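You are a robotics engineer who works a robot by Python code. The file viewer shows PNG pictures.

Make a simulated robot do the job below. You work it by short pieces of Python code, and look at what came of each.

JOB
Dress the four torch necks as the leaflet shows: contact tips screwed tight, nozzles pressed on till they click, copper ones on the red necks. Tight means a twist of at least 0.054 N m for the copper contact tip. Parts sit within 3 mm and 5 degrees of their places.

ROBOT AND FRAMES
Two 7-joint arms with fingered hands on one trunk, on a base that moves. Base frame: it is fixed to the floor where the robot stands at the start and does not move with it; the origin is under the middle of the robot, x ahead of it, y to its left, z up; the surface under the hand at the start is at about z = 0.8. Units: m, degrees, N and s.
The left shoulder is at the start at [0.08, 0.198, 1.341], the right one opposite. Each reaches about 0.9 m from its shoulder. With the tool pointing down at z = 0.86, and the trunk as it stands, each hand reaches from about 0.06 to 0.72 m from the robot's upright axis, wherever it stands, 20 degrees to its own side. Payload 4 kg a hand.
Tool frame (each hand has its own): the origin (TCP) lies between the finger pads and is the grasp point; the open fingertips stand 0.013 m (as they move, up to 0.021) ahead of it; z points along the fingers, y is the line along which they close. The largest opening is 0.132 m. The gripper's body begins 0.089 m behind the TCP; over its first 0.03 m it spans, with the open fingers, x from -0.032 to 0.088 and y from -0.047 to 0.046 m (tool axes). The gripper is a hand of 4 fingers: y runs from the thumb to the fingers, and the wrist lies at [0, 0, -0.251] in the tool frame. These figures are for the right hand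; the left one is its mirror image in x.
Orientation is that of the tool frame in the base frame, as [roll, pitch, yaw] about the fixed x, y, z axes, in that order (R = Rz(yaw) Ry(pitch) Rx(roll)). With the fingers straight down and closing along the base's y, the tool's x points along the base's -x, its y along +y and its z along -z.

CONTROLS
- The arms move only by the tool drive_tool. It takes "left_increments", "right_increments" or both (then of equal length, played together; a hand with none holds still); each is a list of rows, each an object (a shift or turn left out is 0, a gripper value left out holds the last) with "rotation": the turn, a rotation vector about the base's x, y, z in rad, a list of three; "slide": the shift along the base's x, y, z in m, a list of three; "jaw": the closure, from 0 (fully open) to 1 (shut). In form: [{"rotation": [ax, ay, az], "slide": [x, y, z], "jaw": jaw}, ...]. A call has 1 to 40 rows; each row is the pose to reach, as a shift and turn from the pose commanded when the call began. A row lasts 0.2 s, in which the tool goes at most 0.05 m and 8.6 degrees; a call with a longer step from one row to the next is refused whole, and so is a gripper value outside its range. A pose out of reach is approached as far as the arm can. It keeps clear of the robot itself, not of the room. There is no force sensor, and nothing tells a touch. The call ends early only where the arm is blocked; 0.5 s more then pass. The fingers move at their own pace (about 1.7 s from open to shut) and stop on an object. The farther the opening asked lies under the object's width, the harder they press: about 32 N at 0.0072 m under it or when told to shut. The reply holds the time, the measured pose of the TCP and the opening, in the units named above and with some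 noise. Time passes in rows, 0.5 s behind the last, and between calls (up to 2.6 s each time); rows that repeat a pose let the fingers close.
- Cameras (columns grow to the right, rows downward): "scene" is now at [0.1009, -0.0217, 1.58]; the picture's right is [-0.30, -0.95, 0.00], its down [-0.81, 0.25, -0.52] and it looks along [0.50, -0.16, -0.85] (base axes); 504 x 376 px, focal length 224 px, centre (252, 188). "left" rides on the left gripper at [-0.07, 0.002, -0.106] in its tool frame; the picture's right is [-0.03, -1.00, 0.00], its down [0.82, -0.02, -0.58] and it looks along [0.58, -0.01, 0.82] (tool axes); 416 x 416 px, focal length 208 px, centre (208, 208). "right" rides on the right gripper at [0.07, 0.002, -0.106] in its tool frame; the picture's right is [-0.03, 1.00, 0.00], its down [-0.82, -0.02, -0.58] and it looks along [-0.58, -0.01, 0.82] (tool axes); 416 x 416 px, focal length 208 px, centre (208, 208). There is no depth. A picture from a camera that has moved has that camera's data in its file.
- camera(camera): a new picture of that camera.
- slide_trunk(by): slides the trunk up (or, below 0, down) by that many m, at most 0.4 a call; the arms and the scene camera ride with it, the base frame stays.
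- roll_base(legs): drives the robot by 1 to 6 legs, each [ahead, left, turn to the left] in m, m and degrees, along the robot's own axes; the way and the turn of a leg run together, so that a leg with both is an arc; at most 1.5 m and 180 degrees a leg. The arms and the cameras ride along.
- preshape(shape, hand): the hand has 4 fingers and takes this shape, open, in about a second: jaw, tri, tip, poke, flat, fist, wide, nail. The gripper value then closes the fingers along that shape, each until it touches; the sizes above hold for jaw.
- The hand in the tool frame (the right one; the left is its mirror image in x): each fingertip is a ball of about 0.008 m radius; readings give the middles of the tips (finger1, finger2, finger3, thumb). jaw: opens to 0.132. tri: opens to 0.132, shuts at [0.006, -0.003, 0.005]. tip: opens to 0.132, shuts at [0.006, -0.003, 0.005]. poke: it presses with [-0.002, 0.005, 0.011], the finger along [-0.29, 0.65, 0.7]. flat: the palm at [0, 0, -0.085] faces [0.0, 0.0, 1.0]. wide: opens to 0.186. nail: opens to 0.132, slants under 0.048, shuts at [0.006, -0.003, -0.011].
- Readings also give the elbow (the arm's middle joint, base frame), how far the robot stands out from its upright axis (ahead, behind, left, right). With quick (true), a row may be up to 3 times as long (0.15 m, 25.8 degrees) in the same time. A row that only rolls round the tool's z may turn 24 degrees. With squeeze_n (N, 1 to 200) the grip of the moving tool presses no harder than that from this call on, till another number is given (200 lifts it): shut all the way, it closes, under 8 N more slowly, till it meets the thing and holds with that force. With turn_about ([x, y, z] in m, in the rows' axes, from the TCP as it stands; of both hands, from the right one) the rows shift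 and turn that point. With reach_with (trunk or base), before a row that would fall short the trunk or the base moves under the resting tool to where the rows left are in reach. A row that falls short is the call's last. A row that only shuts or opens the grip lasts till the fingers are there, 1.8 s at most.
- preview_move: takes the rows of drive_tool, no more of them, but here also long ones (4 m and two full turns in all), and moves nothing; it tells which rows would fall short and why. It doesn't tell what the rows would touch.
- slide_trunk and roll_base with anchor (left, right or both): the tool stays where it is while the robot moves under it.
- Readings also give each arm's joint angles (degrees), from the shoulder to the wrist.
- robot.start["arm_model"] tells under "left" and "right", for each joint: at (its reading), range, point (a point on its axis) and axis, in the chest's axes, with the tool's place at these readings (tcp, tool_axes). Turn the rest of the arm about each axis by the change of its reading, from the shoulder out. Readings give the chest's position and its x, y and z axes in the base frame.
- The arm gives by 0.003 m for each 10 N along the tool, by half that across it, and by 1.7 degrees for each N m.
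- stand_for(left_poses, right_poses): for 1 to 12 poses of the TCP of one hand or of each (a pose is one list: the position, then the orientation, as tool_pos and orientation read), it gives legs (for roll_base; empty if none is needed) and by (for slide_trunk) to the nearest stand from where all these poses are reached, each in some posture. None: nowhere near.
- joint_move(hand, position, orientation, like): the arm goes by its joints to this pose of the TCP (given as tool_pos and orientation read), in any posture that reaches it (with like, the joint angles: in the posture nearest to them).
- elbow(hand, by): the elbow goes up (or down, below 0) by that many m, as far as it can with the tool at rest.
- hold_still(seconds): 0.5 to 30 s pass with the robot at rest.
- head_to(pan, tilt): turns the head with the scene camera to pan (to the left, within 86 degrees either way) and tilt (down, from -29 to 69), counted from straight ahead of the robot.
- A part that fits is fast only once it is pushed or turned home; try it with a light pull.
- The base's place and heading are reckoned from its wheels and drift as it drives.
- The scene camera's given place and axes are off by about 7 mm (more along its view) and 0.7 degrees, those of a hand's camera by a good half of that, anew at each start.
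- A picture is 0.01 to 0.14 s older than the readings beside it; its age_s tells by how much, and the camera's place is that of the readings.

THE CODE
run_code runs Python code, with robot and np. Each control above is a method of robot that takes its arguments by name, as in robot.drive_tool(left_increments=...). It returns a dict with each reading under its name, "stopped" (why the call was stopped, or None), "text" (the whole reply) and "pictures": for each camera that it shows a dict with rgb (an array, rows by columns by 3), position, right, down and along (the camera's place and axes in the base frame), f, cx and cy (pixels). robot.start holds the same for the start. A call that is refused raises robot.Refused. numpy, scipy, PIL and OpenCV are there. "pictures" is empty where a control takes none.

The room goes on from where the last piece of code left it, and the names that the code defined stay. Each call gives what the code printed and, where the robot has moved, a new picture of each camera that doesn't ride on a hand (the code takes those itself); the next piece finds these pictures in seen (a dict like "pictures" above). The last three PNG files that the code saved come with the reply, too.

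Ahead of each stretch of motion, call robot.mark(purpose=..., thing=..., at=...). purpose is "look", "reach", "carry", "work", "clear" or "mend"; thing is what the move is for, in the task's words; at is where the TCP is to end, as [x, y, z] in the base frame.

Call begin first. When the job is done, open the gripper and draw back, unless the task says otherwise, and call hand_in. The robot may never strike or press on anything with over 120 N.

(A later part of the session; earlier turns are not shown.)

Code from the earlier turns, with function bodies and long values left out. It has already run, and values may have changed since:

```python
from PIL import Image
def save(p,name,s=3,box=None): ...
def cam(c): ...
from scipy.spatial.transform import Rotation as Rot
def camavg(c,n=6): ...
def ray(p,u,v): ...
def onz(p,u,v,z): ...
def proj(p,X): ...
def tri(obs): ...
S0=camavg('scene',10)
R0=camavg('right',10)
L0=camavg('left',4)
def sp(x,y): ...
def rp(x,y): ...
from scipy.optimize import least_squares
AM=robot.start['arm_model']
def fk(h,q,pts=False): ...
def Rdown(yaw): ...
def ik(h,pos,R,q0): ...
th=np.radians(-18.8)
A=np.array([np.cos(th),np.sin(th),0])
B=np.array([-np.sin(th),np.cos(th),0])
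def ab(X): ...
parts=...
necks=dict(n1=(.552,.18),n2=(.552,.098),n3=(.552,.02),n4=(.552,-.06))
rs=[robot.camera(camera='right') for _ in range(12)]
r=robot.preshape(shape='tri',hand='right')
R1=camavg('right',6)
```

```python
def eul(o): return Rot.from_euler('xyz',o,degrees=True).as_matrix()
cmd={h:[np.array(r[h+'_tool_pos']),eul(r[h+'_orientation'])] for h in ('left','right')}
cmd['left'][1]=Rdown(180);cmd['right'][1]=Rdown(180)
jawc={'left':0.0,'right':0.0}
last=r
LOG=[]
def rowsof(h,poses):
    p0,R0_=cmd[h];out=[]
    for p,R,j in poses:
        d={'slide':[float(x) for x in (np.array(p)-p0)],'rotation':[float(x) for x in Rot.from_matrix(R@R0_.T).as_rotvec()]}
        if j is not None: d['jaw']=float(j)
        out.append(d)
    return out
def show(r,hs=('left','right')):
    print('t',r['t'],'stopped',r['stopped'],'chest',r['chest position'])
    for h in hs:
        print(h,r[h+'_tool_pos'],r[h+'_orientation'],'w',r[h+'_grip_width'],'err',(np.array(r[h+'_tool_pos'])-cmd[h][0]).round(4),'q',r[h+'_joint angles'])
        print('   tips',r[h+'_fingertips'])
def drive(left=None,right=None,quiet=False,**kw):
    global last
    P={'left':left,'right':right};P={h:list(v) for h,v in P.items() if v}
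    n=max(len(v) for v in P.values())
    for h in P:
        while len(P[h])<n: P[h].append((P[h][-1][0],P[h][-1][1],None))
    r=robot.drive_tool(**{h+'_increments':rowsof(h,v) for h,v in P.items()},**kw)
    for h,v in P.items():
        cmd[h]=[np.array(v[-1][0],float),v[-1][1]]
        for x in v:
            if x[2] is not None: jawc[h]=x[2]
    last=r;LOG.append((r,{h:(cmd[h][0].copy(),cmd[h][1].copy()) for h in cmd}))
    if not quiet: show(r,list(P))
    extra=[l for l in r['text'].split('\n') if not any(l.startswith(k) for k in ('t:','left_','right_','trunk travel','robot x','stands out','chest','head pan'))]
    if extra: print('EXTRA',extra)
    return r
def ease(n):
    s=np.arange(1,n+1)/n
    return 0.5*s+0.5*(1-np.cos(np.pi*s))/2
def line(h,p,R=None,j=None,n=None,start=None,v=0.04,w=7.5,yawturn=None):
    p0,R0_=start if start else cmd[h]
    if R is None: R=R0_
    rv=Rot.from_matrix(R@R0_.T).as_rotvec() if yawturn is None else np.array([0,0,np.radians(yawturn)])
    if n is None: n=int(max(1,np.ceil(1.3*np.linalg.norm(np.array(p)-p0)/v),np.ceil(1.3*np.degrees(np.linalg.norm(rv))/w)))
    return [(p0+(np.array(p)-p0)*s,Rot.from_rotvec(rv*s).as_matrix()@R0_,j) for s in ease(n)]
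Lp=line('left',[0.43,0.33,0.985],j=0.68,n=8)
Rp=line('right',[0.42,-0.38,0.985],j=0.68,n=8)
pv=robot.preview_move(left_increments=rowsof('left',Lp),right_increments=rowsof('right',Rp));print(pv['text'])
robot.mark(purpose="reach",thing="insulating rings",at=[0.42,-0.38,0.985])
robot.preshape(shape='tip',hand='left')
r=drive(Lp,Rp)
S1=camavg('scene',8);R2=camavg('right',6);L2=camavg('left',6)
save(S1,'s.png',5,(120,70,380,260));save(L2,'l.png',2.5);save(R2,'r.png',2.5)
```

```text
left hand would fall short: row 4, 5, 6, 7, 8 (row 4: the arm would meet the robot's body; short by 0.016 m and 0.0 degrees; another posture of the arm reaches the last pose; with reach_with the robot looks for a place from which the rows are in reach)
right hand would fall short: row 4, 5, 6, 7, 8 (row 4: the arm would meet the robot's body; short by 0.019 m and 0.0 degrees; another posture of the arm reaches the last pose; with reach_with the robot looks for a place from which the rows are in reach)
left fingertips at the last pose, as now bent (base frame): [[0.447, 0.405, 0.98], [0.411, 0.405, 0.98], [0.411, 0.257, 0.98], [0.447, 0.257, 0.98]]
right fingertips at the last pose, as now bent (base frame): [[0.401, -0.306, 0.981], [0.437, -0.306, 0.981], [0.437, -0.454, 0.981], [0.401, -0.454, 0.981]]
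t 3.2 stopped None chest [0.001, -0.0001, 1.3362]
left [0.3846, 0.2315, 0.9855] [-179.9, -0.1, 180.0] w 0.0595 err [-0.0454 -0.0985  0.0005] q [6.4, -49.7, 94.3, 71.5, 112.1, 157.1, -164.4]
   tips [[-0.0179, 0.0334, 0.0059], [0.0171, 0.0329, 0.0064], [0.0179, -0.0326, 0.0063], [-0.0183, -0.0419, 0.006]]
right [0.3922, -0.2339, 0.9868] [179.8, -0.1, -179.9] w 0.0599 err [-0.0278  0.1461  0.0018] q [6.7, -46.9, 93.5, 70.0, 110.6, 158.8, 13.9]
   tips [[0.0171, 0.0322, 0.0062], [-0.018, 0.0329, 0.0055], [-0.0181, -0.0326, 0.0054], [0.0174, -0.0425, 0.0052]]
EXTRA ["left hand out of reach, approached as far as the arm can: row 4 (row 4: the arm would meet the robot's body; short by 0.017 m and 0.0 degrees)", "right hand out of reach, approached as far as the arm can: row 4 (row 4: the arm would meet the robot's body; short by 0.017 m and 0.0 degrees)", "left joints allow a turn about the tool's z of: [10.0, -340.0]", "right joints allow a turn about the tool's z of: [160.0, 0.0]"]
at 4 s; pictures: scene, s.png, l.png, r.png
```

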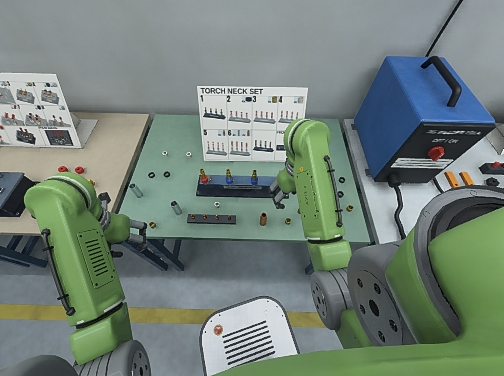

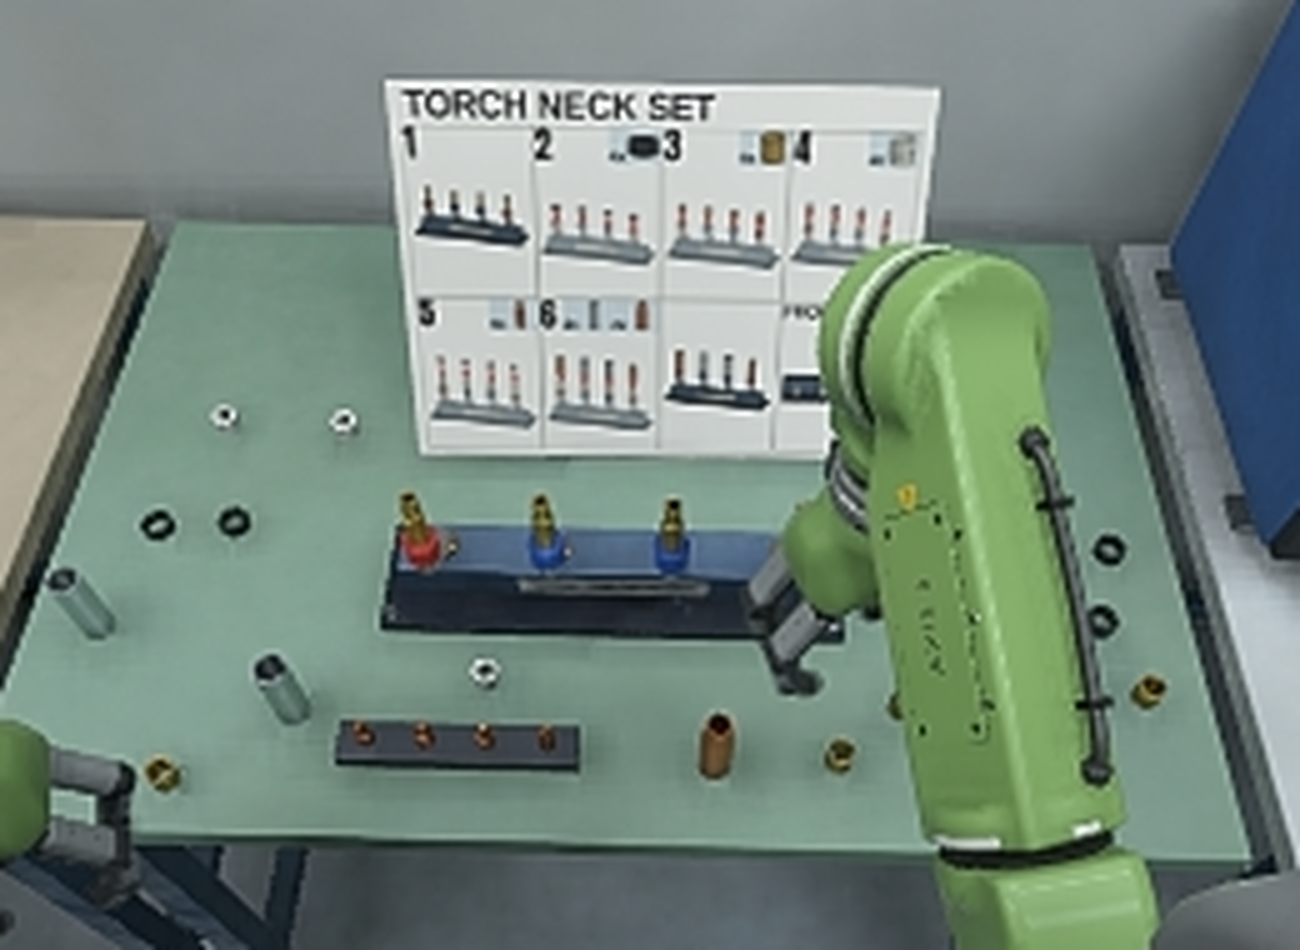

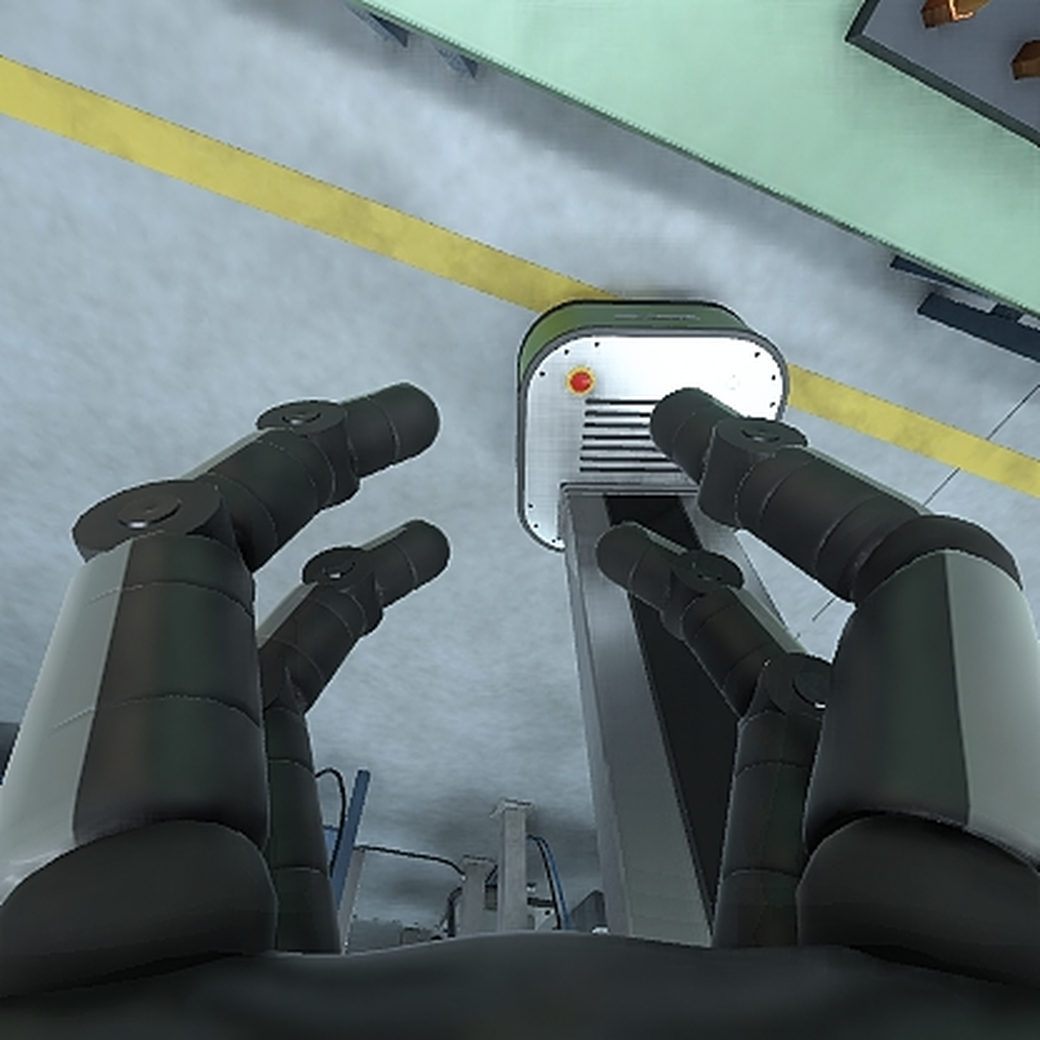

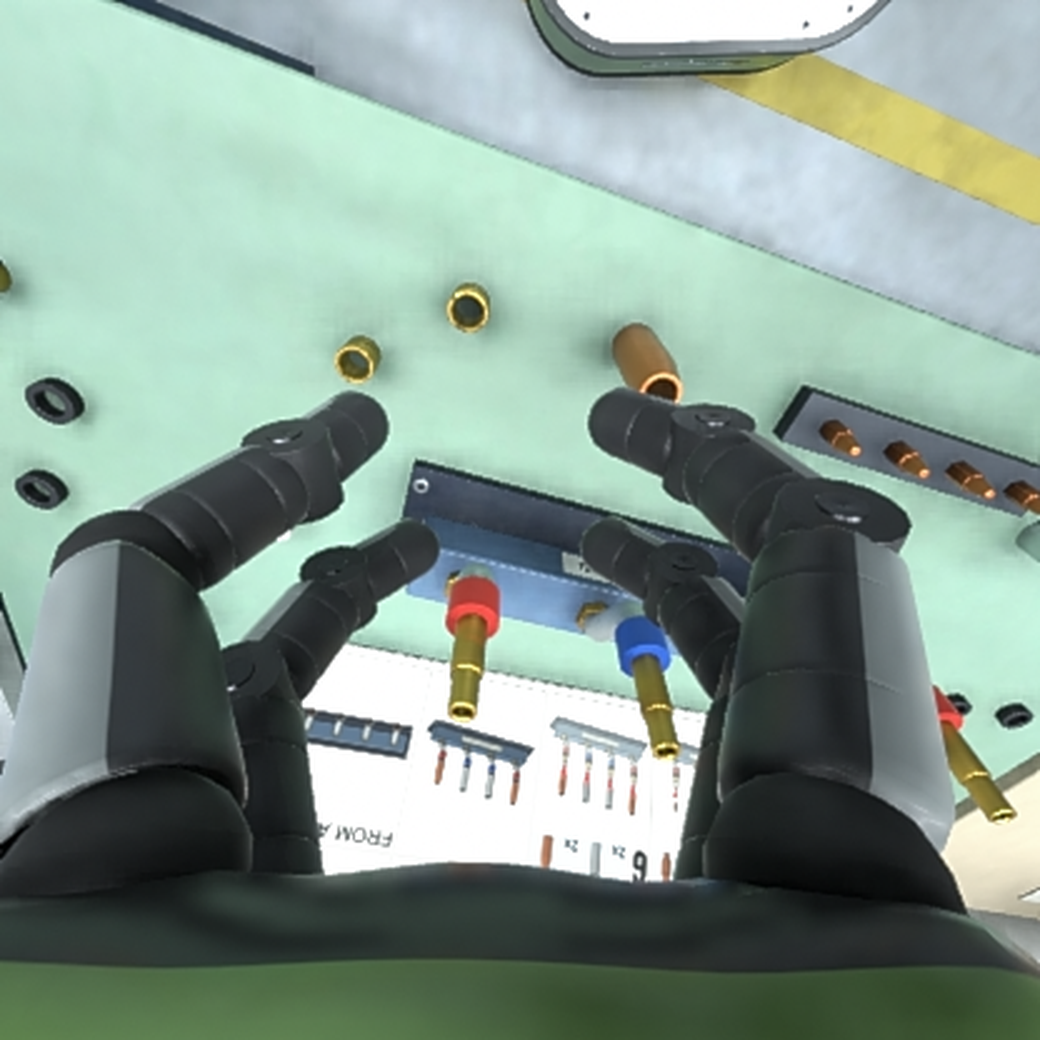

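```python
for h in ('left','right'):
    cmd[h]=[np.array(last[h+'_tool_pos']),Rdown(180)]
def grid(p,box,s,name,step=5):
    from PIL import ImageDraw
    im=Image.fromarray(p['rgb'] if isinstance(p,dict) else p).crop(box).resize((int((box[2]-box[0])*s),int((box[3]-box[1])*s)),Image.BICUBIC)
    if name: im.save(name)
    return im
def sheet(items,name,s=10,half=20,cols=4):
    ims=[grid(p,(int(u)-half,int(v)-half,int(u)+half,int(v)+half),s,None) for p,u,v in items]
    w=2*half*s;rows=(len(ims)+cols-1)//cols
    o=Image.new('RGB',(w*min(cols,len(ims)),w*rows))
    for i,im in enumerate(ims): o.paste(im,((i%cols)*w,(i//cols)*w))
    o.save(name)
print('n2',tri([(R0,*rp(596,808)),(R2,*rp(1003,816))]))
print('n3',tri([(R0,*rp(414,779)),(R2,*rp(666,751))]))
print('n3 s',tri([(R0,*rp(414,779)),(R2,*rp(666,751)),(S1,*sp(673,504))]))
print('n4',tri([(R2,*rp(462,712))]+[(S1,*sp(805,505))]))
print('b2',tri([(R0,*rp(265,358)),(R2,*rp(467,311))]))
print('cn2',tri([(R0,*rp(420,441)),(R2,*rp(661,388))]))
print('tip4',tri([(R0,*rp(641,488)),(R2,*rp(855,451))]))
print('tip3',tri([(R0,*rp(712,507)),(R2,*rp(924,473))]))
print('screw',tri([(R0,*rp(257,516)),(R2,*rp(421,486))]))
sheet([(R2,22,160),(R2,20,196),(R2,143,143),(R2,187,122),(R0,172,165),(R0,266,221),(R0,254,190),(R0,282,197)],'a.png',s=8,half=20)
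save(R2,'b.png',8,(160,215,300,310))
```

```text
n2 (array([ 0.4769, -0.1   ,  1.0155]), [array([0.4, 8. ]), array([-3.4, -8.9])])
n3 (array([ 0.5355, -0.175 ,  0.9666]), [array([-0. , -0.4]), array([0.1, 0.4])])
n3 s (array([ 0.5273, -0.1711,  0.9683]), [array([ 2.1, -2.8]), array([ 5.2, -2.4]), array([ 1.8, -1.9])])
n4 (array([ 0.4971, -0.2537,  0.9682]), [array([ 6. , -3.3]), array([ 1.5, -1.1])])
b2 (array([ 0.3889, -0.2613,  0.8109]), [array([-0.1, -0.2]), array([0. , 0.2])])
cn2 (array([ 0.4118, -0.1711,  0.8675]), [array([-0.2, -1. ]), array([0.2, 1. ])])
tip4 (array([ 0.4592, -0.0547,  0.8408]), [array([0., 0.]), array([ 0. , -0.1])])
tip3 (array([ 0.4741, -0.0113,  0.8403]), [array([0.1, 0.2]), array([-0. , -0.3])])
screw (array([ 0.494 , -0.2996,  0.8097]), [array([-0. , -0.1]), array([0., 0.])])
at 4 s; pictures: a.png, b.png
```

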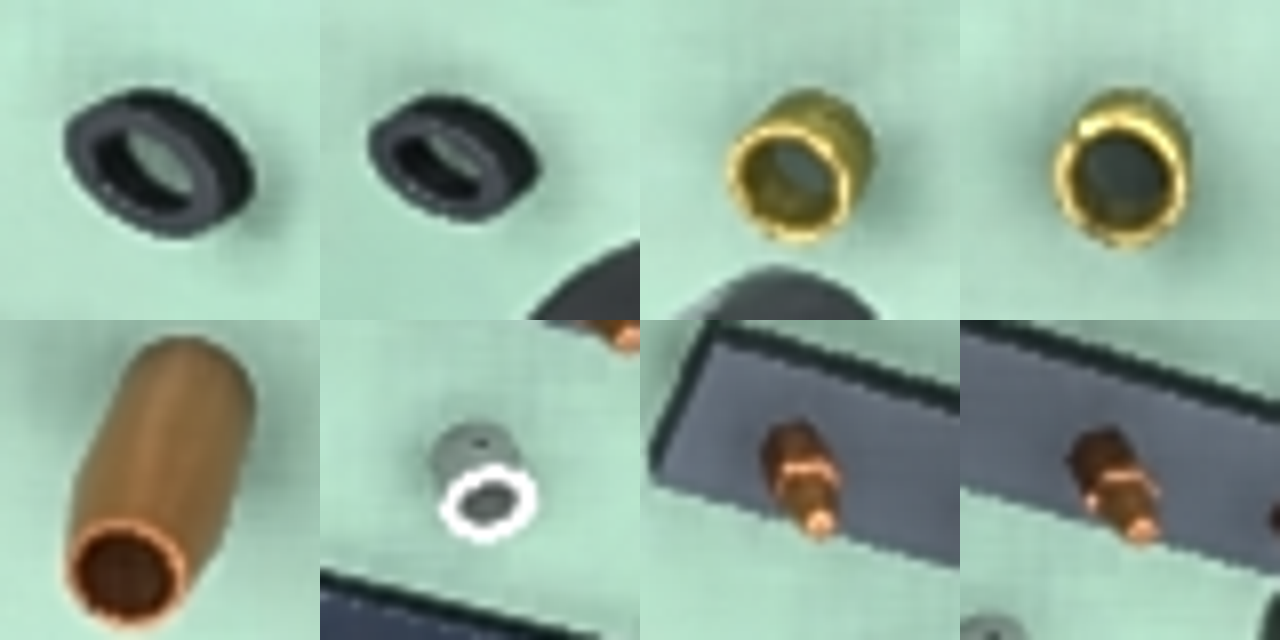

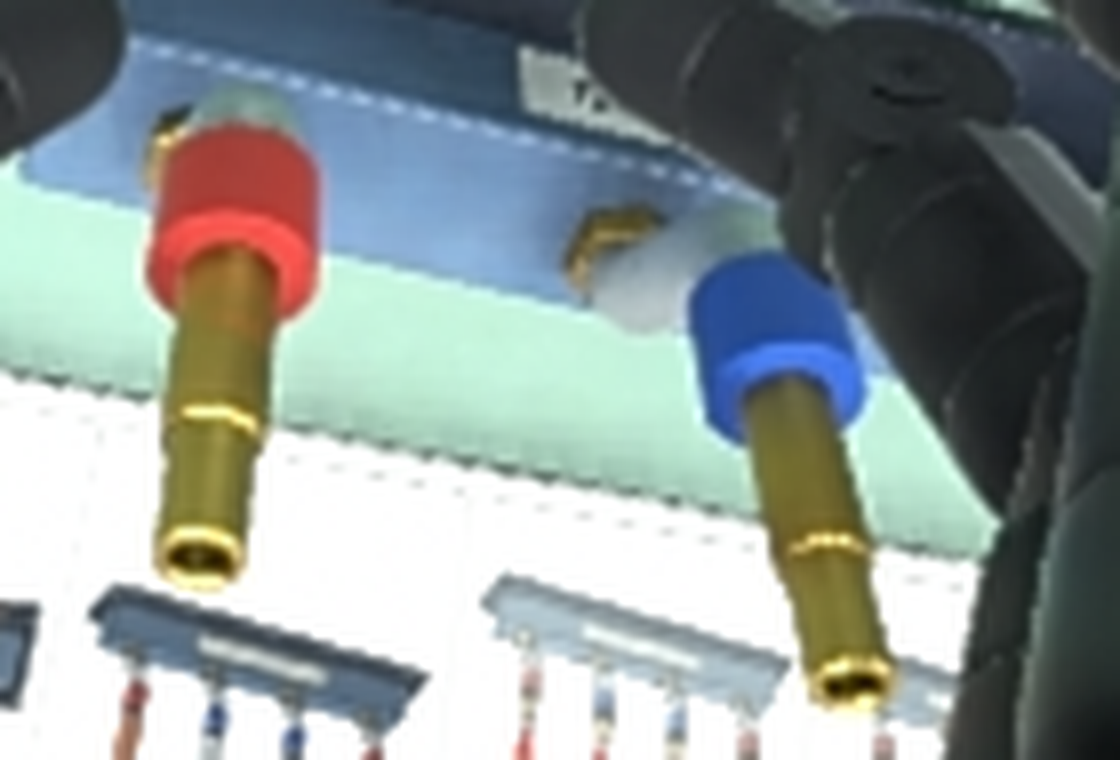

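```python
def chk(h,pos,yaw,via=None):
    P=[]
    p0,R0_=cmd[h]
    y0=np.degrees(np.arctan2(R0_[1,0],R0_[0,0]))
    P=line(h,pos,Rdown(yaw),n=10,yawturn=via) if via is not None else line(h,pos,Rdown(yaw),n=10)
    t=robot.preview_move(**{h+'_increments':rowsof(h,P)})['text']
    return t.split('\n')[0][:230]
RF=dict(k1=(0.515,0.378),w1=(0.635,0.35),w2=(0.631,0.241),sn1=(0.415,0.397),sn2=(0.344,0.229),b4=(0.304,0.314),w3=(0.382,0.087),t1=(0.332,0.164),t4=(0.332,0.026),cn2=(0.325,-0.10),b2=(0.332,-0.193),b1=(0.375,-0.425),k3=(0.51,-0.42),cn=(0.583,-0.343))
for n,(x,y) in RF.items():
    h='left' if y>0 else 'right'
    for z in (0.76,0.81,0.88):
        print(n,z,chk(h,[x,y,z],90 if h=='left' else 180,via=-90 if h=='left' else None) if h=='right' else chk(h,[x,y,z],270,via=90))
for y in (0.117,0.027,-0.063,-0.153):
    for h in ('left','right'):
        for z in (0.94,0.99,1.02):
            print('neck',y,h,z,chk(h,[0.443,y,z],270,via=90))
```

```text
k1 0.76 left hand would fall short: row 1, 2, 3, 4, 5, 6, 7, 8, 9, 10 (row 1: the arm would meet the robot's body; short by 0.016 m and 5.0 degrees; another posture of the arm reaches the last pose; with reach_with the robot looks for a p
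k1 0.81 left hand would fall short: row 1, 2, 3, 4, 5, 6, 7, 8, 9, 10 (row 1: the arm would meet the robot's body; short by 0.014 m and 5.0 degrees; another posture of the arm reaches the last pose; with reach_with the robot looks for a p
k1 0.88 left hand would fall short: row 1, 2, 3, 4, 5, 6, 7, 8, 9, 10 (row 1: the arm would meet the robot's body; short by 0.012 m and 5.0 degrees; another posture of the arm reaches the last pose; with reach_with the robot looks for a p
w1 0.76 left hand would fall short: row 10 (row 10: the arm is stretched; short by 0.012 m and 3.0 degrees; the last pose is in reach with the trunk moved by -0.15 m; with reach_with the robot looks for a place from which the rows are in 
w1 0.81 every row is in reach
w1 0.88 left hand would fall short: row 1, 2, 3, 4, 5, 6, 7, 8, 9, 10 (row 1: the arm would meet the robot's body; short by 0.014 m and 4.0 degrees; another posture of the arm reaches the last pose; with reach_with the robot looks for a p
w2 0.76 every row is in reach
w2 0.81 every row is in reach
w2 0.88 every row is in reach
sn1 0.76 left hand would fall short: row 1, 2, 3, 4, 5, 6, 7, 8, 9, 10 (row 1: the arm would meet the robot's body; short by 0.016 m and 5.0 degrees; another posture of the arm reaches the last pose; with reach_with the robot looks for a p
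sn1 0.81 left hand would fall short: row 1, 2, 3, 4, 5, 6, 7, 8, 9, 10 (row 1: the arm would meet the robot's body; short by 0.014 m and 5.0 degrees; another posture of the arm reaches the last pose; with reach_with the robot looks for a p
sn1 0.88 left hand would fall short: row 1, 2, 3, 4, 5, 6, 7, 8, 9, 10 (row 1: the arm would meet the robot's body; short by 0.011 m and 5.0 degrees; another posture of the arm reaches the last pose; with reach_with the robot looks for a p
sn2 0.76 every row is in reach
sn2 0.81 every row is in reach
sn2 0.88 every row is in reach
b4 0.76 left hand would fall short: row 1, 2, 3, 4, 5, 6, 7, 8, 9, 10 (row 1: the arm would meet the robot's body; short by 0.013 m and 5.0 degrees; another posture of the arm reaches the last pose; with reach_with the robot looks for a p
b4 0.81 left hand would fall short: row 1, 2, 3, 4, 5, 6, 7, 8, 9, 10 (row 1: the arm would meet the robot's body; short by 0.011 m and 5.0 degrees; another posture of the arm reaches the last pose; with reach_with the robot looks for a p
b4 0.88 left hand would fall short: row 1, 2, 3, 4, 5, 6, 7, 8, 9, 10 (row 1: the arm would meet the robot's body; short by 0.008 m and 5.0 degrees; another posture of the arm reaches the last pose; with reach_with the robot looks for a p
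w3 0.76 every row is in reach
w3 0.81 every row is in reach
w3 0.88 every row is in reach
t1 0.76 every row is in reach
t1 0.81 every row is in reach
t1 0.88 every row is in reach
t4 0.76 every row is in reach
t4 0.81 every row is in reach
t4 0.88 every row is in reach
cn2 0.76 every row is in reach
cn2 0.81 every row is in reach
cn2 0.88 every row is in reach
b2 0.76 every row is in reach
b2 0.81 every row is in reach
b2 0.88 every row is in reach
b1 0.76 right hand would fall short: row 1, 2, 3, 4, 5, 6, 7, 8, 9, 10 (row 1: the arm would meet the robot's body; short by 0.018 m and 0.0 degrees; another posture of the arm reaches the last pose; with reach_with the robot looks for a 
b1 0.81 right hand would fall short: row 1, 2, 3, 4, 5, 6, 7, 8, 9, 10 (row 1: the arm would meet the robot's body; short by 0.016 m and 0.0 degrees; another posture of the arm reaches the last pose; with reach_with the robot looks for a 
b1 0.88 right hand would fall short: row 1, 2, 3, 4, 5, 6, 7, 8, 9, 10 (row 1: the arm would meet the robot's body; short by 0.013 m and 0.0 degrees; another posture of the arm reaches the last pose; with reach_with the robot looks for a 
k3 0.76 right hand would fall short: row 1, 2, 3, 4, 5, 6, 7, 8, 9, 10 (row 1: the arm would meet the robot's body; short by 0.019 m and 0.0 degrees; another posture of the arm reaches the last pose; with reach_with the robot looks for a 
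k3 0.81 right hand would fall short: row 1, 2, 3, 4, 5, 6, 7, 8, 9, 10 (row 1: the arm would meet the robot's body; short by 0.017 m and 0.0 degrees; another posture of the arm reaches the last pose; with reach_with the robot looks for a 
k3 0.88 right hand would fall short: row 1, 2, 3, 4, 5, 6, 7, 8, 9, 10 (row 1: the arm would meet the robot's body; short by 0.015 m and 0.0 degrees; another posture of the arm reaches the last pose; with reach_with the robot looks for a 
cn 0.76 every row is in reach
cn 0.81 every row is in reach
cn 0.88 right hand would fall short: row 1, 2, 3, 4, 5, 6, 7, 8, 9, 10 (row 1: the arm would meet the robot's body; short by 0.015 m and 0.0 degrees; another posture of the arm reaches the last pose; with reach_with the robot looks for a 
neck 0.117 left 0.94 every row is in reach
neck 0.117 left 0.99 every row is in reach
neck 0.117 left 1.02 left hand would fall short: row 10 (row 10: joint 3, 6 at its end (1 is at the shoulder); short by 0.009 m and 6.0 degrees; the last pose is in reach with the trunk moved by 0.05 m; with reach_with the robot looks for a place from
neck 0.117 right 0.94 every row is in reach
neck 0.117 right 0.99 every row is in reach
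neck 0.117 right 1.02 every row is in reach
neck 0.027 left 0.94 every row is in reach
neck 0.027 left 0.99 every row is in reach
neck 0.027 left 1.02 every row is in reach
neck 0.027 right 0.94 every row is in reach
neck 0.027 right 0.99 every row is in reach
neck 0.027 right 1.02 every row is in reach
neck -0.063 left 0.94 every row is in reach
neck -0.063 left 0.99 every row is in reach
neck -0.063 left 1.02 every row is in reach
neck -0.063 right 0.94 every row is in reach
neck -0.063 right 0.99 every row is in reach
neck -0.063 right 1.02 every row is in reach
neck -0.153 left 0.94 every row is in reach
neck -0.153 left 0.99 left hand would fall short: row 10 (row 10: the arm would meet the other arm; short by 0.008 m and 2.0 degrees; another posture of the arm reaches the last pose; with reach_with the robot looks for a place from which the rows are 
neck -0.153 left 1.02 every row is in reach
neck -0.153 right 0.94 every row is in reach
neck -0.153 right 0.99 every row is in reach
neck -0.153 right 1.02 right hand would fall short: row 8, 9, 10 (row 8: joint 3, 6 at its end (1 is at the shoulder); short by 0.004 m and 2.0 degrees; the last pose is in reach with the trunk moved by 0.05 m; with reach_with the robot looks for a plac
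at 4 s; pictures: scene
```

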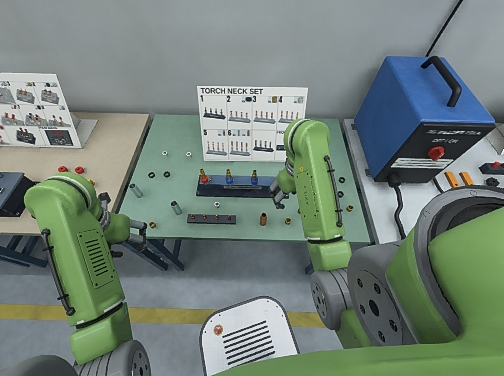

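```python
def path(h,wps,n=6):
    P=[];st=tuple(cmd[h])
    for w in wps:
        p=np.array(w[:3],float);R=Rdown(w[3]) if len(w)>3 else st[1]
        P+=line(h,p,R,n=n,start=st);st=(p,R)
    return P
def pv(h,P):
    return robot.preview_move(**{h+'_increments':rowsof(h,P)})['text'].split('\n')[0][:200]
for dx in (0,0.03):
  print('dx',dx)
  for n in ('k1','sn1','b4','b1','k3','cn'):
    x,y=RF[n];x+=dx
    h='left' if y>0 else 'right';s=np.sign(y)
    for z in (0.81,0.88):
        print(n,z,pv(h,path(h,[(0.52,s*0.22,0.93,270),(0.52,y,0.89),(x,y,0.89),(x,y,z)])))
```

```text
dx 0
k1 0.81 every row is in reach
k1 0.88 every row is in reach
sn1 0.81 every row is in reach
sn1 0.88 every row is in reach
b4 0.81 every row is in reach
b4 0.88 every row is in reach
b1 0.81 every row is in reach
b1 0.88 every row is in reach
k3 0.81 every row is in reach
k3 0.88 every row is in reach
cn 0.81 every row is in reach
cn 0.88 every row is in reach
dx 0.03
k1 0.81 every row is in reach
k1 0.88 every row is in reach
sn1 0.81 every row is in reach
sn1 0.88 every row is in reach
b4 0.81 every row is in reach
b4 0.88 every row is in reach
b1 0.81 every row is in reach
b1 0.88 every row is in reach
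k3 0.81 every row is in reach
k3 0.88 every row is in reach
cn 0.81 every row is in reach
cn 0.88 every row is in reach
at 4 s; pictures: scene
```

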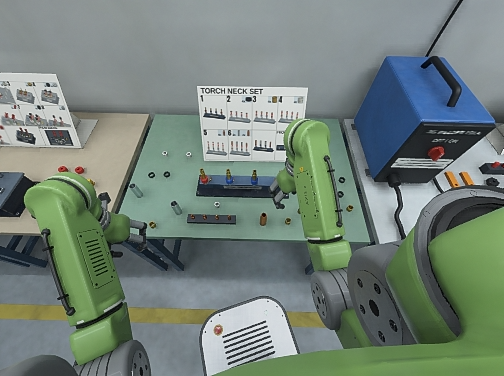

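```python
robot.mark(purpose="reach",thing="torch necks and their parts on the bench",at=[0.41,-0.32,0.987])
r=robot.roll_base(legs=[[0.109,0.043,-18.8]])
print(r['text'])
r=robot.head_to(pan=0,tilt=55)
last=r
print(r['text'])
S3=camavg('scene',10);R3=camavg('right',8);L3=camavg('left',8)
save(S3,'s.png',4,(90,60,410,300));save(L3,'l.png',2.5);save(R3,'r.png',2.5)
```

```text
t: 5.7
left_tool_pos: [0.559, 0.1134, 0.9846]
left_orientation: [-180.0, -0.1, 160.8]
left_grip_width: 0.0419
left_shape: tip
left_fingertips: [[-0.0184, 0.0285, 0.0045], [0.0186, 0.029, 0.0047], [0.0184, -0.029, 0.0049], [-0.0177, -0.029, 0.0047]]
left_joint angles: [6.4, -49.7, 94.3, 71.5, 112.1, 157.1, -164.3]
left_elbow: [0.272, 0.1775, 1.1366]
right_tool_pos: [0.4114, -0.3284, 0.9864]
right_orientation: [180.0, 0.0, 160.8]
right_grip_width: 0.0419
right_shape: tri
right_fingertips: [[0.018, 0.0295, 0.0054], [-0.0175, 0.0284, 0.0053], [-0.018, -0.0293, 0.005], [0.0185, -0.0288, 0.0046]]
right_joint angles: [6.7, -46.9, 93.5, 70.0, 110.6, 158.7, 13.9]
right_elbow: [0.1523, -0.2058, 1.1344]
trunk travel left (down, up): [-0.747, 0.093]
robot x, y, heading: [0.1171, 0.0253, -19.3]
stands out: [0.48, 0.275, 0.296, 0.3]
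chest position: [0.12, 0.0207, 1.3367]
chest axes: [[0.9442, -0.3294, -0.002], [0.3294, 0.9442, -0.0001], [0.0019, -0.0005, 1.0]]
head pan, tilt: [-17.4, 58.3]
t: 6.9
left_tool_pos: [0.5561, 0.1141, 0.9844]
left_orientation: [-180.0, -0.1, 160.8]
left_grip_width: 0.0419
left_shape: tip
left_fingertips: [[-0.0184, 0.0285, 0.0045], [0.0186, 0.029, 0.0047], [0.0184, -0.029, 0.0049], [-0.0177, -0.029, 0.0047]]
left_joint angles: [6.4, -49.7, 94.3, 71.5, 112.1, 157.1, -164.3]
left_elbow: [0.272, 0.1775, 1.1366]
right_tool_pos: [0.4107, -0.3276, 0.9864]
right_orientation: [180.0, 0.0, 160.8]
right_grip_width: 0.0419
right_shape: tri
right_fingertips: [[0.018, 0.0295, 0.0054], [-0.0175, 0.0284, 0.0053], [-0.018, -0.0293, 0.005], [0.0185, -0.0288, 0.0046]]
right_joint angles: [6.7, -46.9, 93.5, 70.0, 110.6, 158.7, 13.9]
right_elbow: [0.1523, -0.2058, 1.1344]
trunk travel left (down, up): [-0.747, 0.093]
robot x, y, heading: [0.117, 0.0253, -19.3]
stands out: [0.479, 0.275, 0.296, 0.3]
chest position: [0.1188, 0.0215, 1.3372]
chest axes: [[0.9442, -0.3294, -0.0011], [0.3294, 0.9442, 0.0], [0.0011, -0.0004, 1.0]]
head pan, tilt: [-0.1, 55.0]
at 7 s; pictures: scene, s.png, l.png, r.png
```

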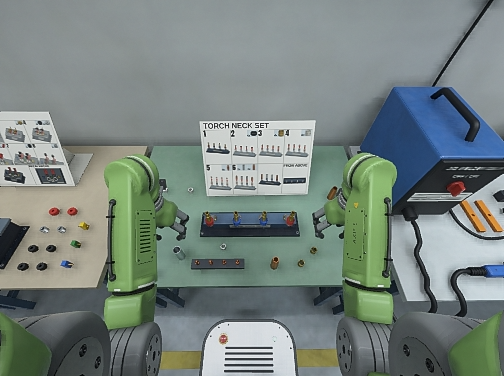

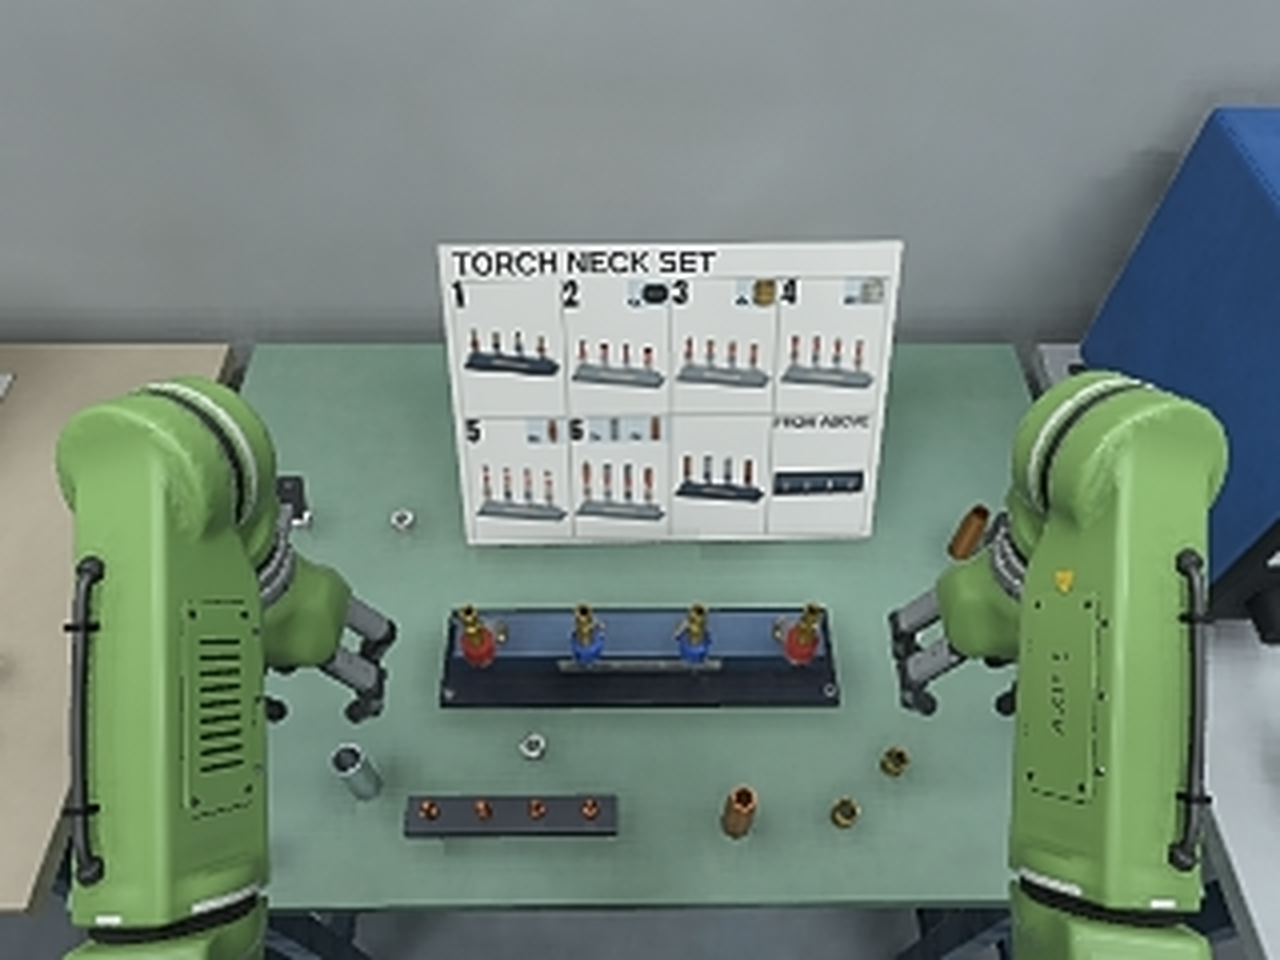

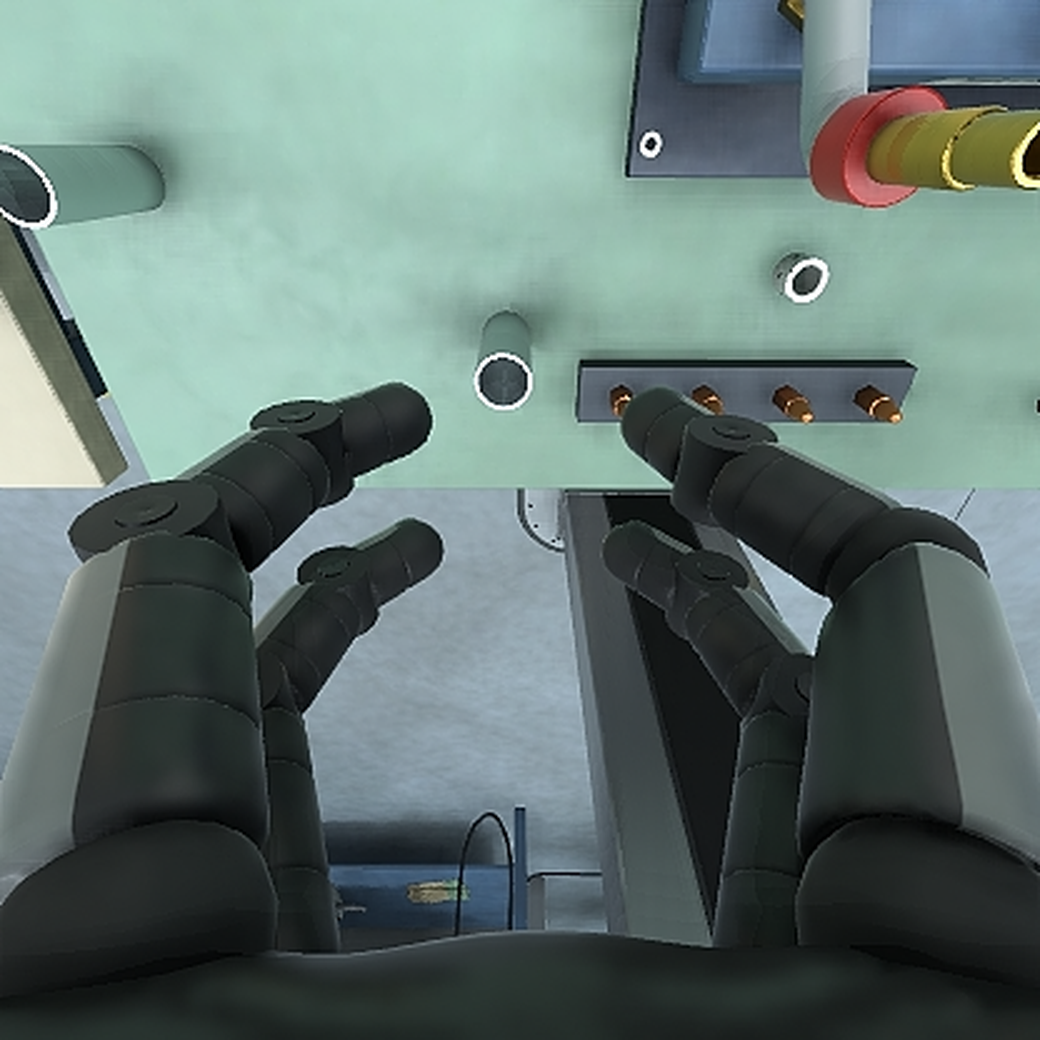

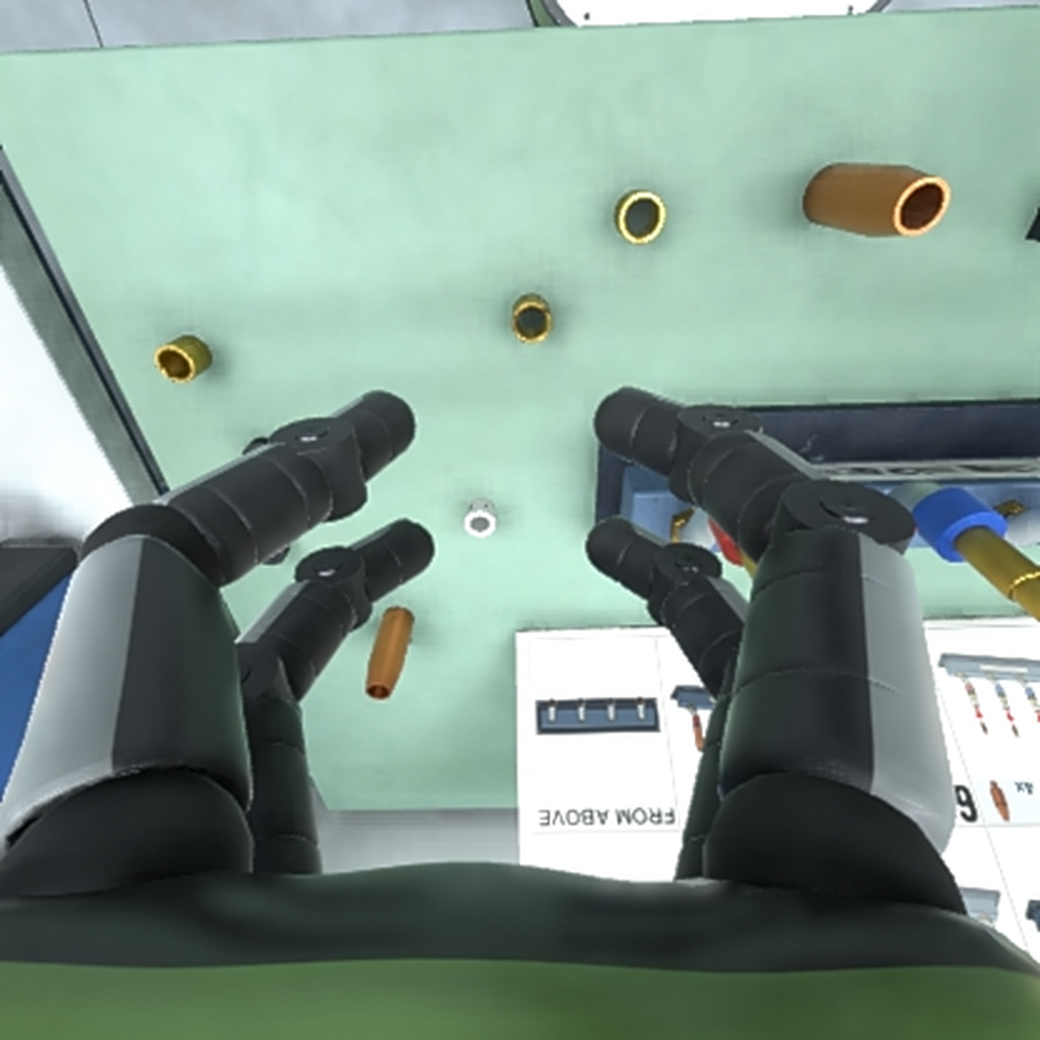

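```python
from scipy.ndimage import map_coordinates, gaussian_filter
from PIL import ImageDraw
HW=np.radians(-19.25);RW=Rot.from_rotvec([0,0,HW]).as_matrix();OW=np.array([0.117,0.0253,0])
def toW(X): return RW.T@(np.asarray(X,float)-OW)
def toB(X): return RW@np.asarray(X,float)+OW
def picW(p):
    q=dict(p);q['position']=toW(p['position'])
    for k in ('right','down','along'): q[k]=RW.T@p[k]
    return q
def camR(p):
    M=np.stack([p['right'],p['down'],p['along']],1);U,_,Vt=np.linalg.svd(M);return U@Vt
# mount statistics
pairs={'right':[(robot.start,R0),(LOG[0][0],R2),(last,R3)],'left':[(robot.start,L0),(LOG[0][0],L2),(last,L3)]}
for h in pairs:
    for rd,p in pairs[h]:
        Rt=eul(rd[h+'_orientation']);print(h,Rt.T@(p['position']-rd[h+'_tool_pos']),(Rt.T@camR(p)).T.ravel())
def edges(img,P,N,k=2.5,step=0.25,sign=0):
    t=np.arange(-k-1,k+1.001,step)
    X=P[:,None,:]+t[None,:,None]*N[:,None,:]
    prof=np.stack([map_coordinates(img[...,c],[X[...,1]-0.5,X[...,0]-0.5],order=3,mode='nearest',prefilter=False) for c in range(img.shape[2])],-1)
    d=np.gradient(prof,step,axis=1)
    g=np.linalg.norm(d,axis=2)
    if sign: g=g*(np.sign(d.sum(2))==sign)
    m=int(1/step);off=[];st=[]
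    for gi in g:
        i=m+np.argmax((gi*np.exp(-0.5*(t/(1.5*k))**2))[m:-m])
        a,b,c=gi[i-1],gi[i],gi[i+1];den=a-2*b+c
        off.append(t[i]+(step*0.5*(a-c)/den if den<-1e-9 and abs(0.5*(a-c)/den)<=1 else 0));st.append(b if (b>=a and b>=c) else 0)
    return np.array(off),np.array(st)
def fimg(p):
    if '_f' not in p:
        from scipy.ndimage import spline_filter
        f=gaussian_filter(p['rgb'].astype(float),(0.5,0.5,0))
        p['_f']=np.stack([spline_filter(f[...,c],3) for c in range(3)],-1)
    return p['_f']
def overlay(p,curves,box,s,name=None):
    im=grid(p,box,s,None);d=ImageDraw.Draw(im)
    for i,c in enumerate(curves):
        col=[(255,0,0),(0,80,255),(255,0,255),(0,200,0),(255,140,0)][i%5]
        for u,v in np.atleast_2d(c):
            x,y=(u-box[0])*s,(v-box[1])*s;d.ellipse([x-1.2,y-1.2,x+1.2,y+1.2],fill=col)
    if name: im.save(name)
    return im
save(R3,'a.png',10,(130,145,270,245));save(L3,'b.png',10,(140,145,280,245))
```

```text
right [ 0.0687  0.0017 -0.1071] [-0.026   0.9997  0.0002 -0.8153 -0.0211 -0.5786 -0.5784 -0.0153  0.8156]
right [ 0.0697  0.0018 -0.1054] [-0.0279  0.9996  0.0024 -0.8158 -0.0214 -0.578  -0.5777 -0.0181  0.816 ]
right [ 0.0689  0.0011 -0.107 ] [-0.0274  0.9996 -0.0004 -0.8171 -0.0226 -0.576  -0.5758 -0.0155  0.8175]
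left [-0.0696  0.0027 -0.1058] [-0.026  -0.9997  0.0018  0.8151 -0.0222 -0.5789  0.5787 -0.0136  0.8154]
left [-0.0703  0.0015 -0.1059] [-0.0268 -0.9996  0.0026  0.8158 -0.0234 -0.5779  0.5777 -0.0134  0.8161]
left [-0.0707  0.0022 -0.1077] [-0.024  -0.9997  0.0003  0.8161 -0.0198 -0.5776  0.5774 -0.0136  0.8163]
at 7 s; pictures: a.png, b.png
```

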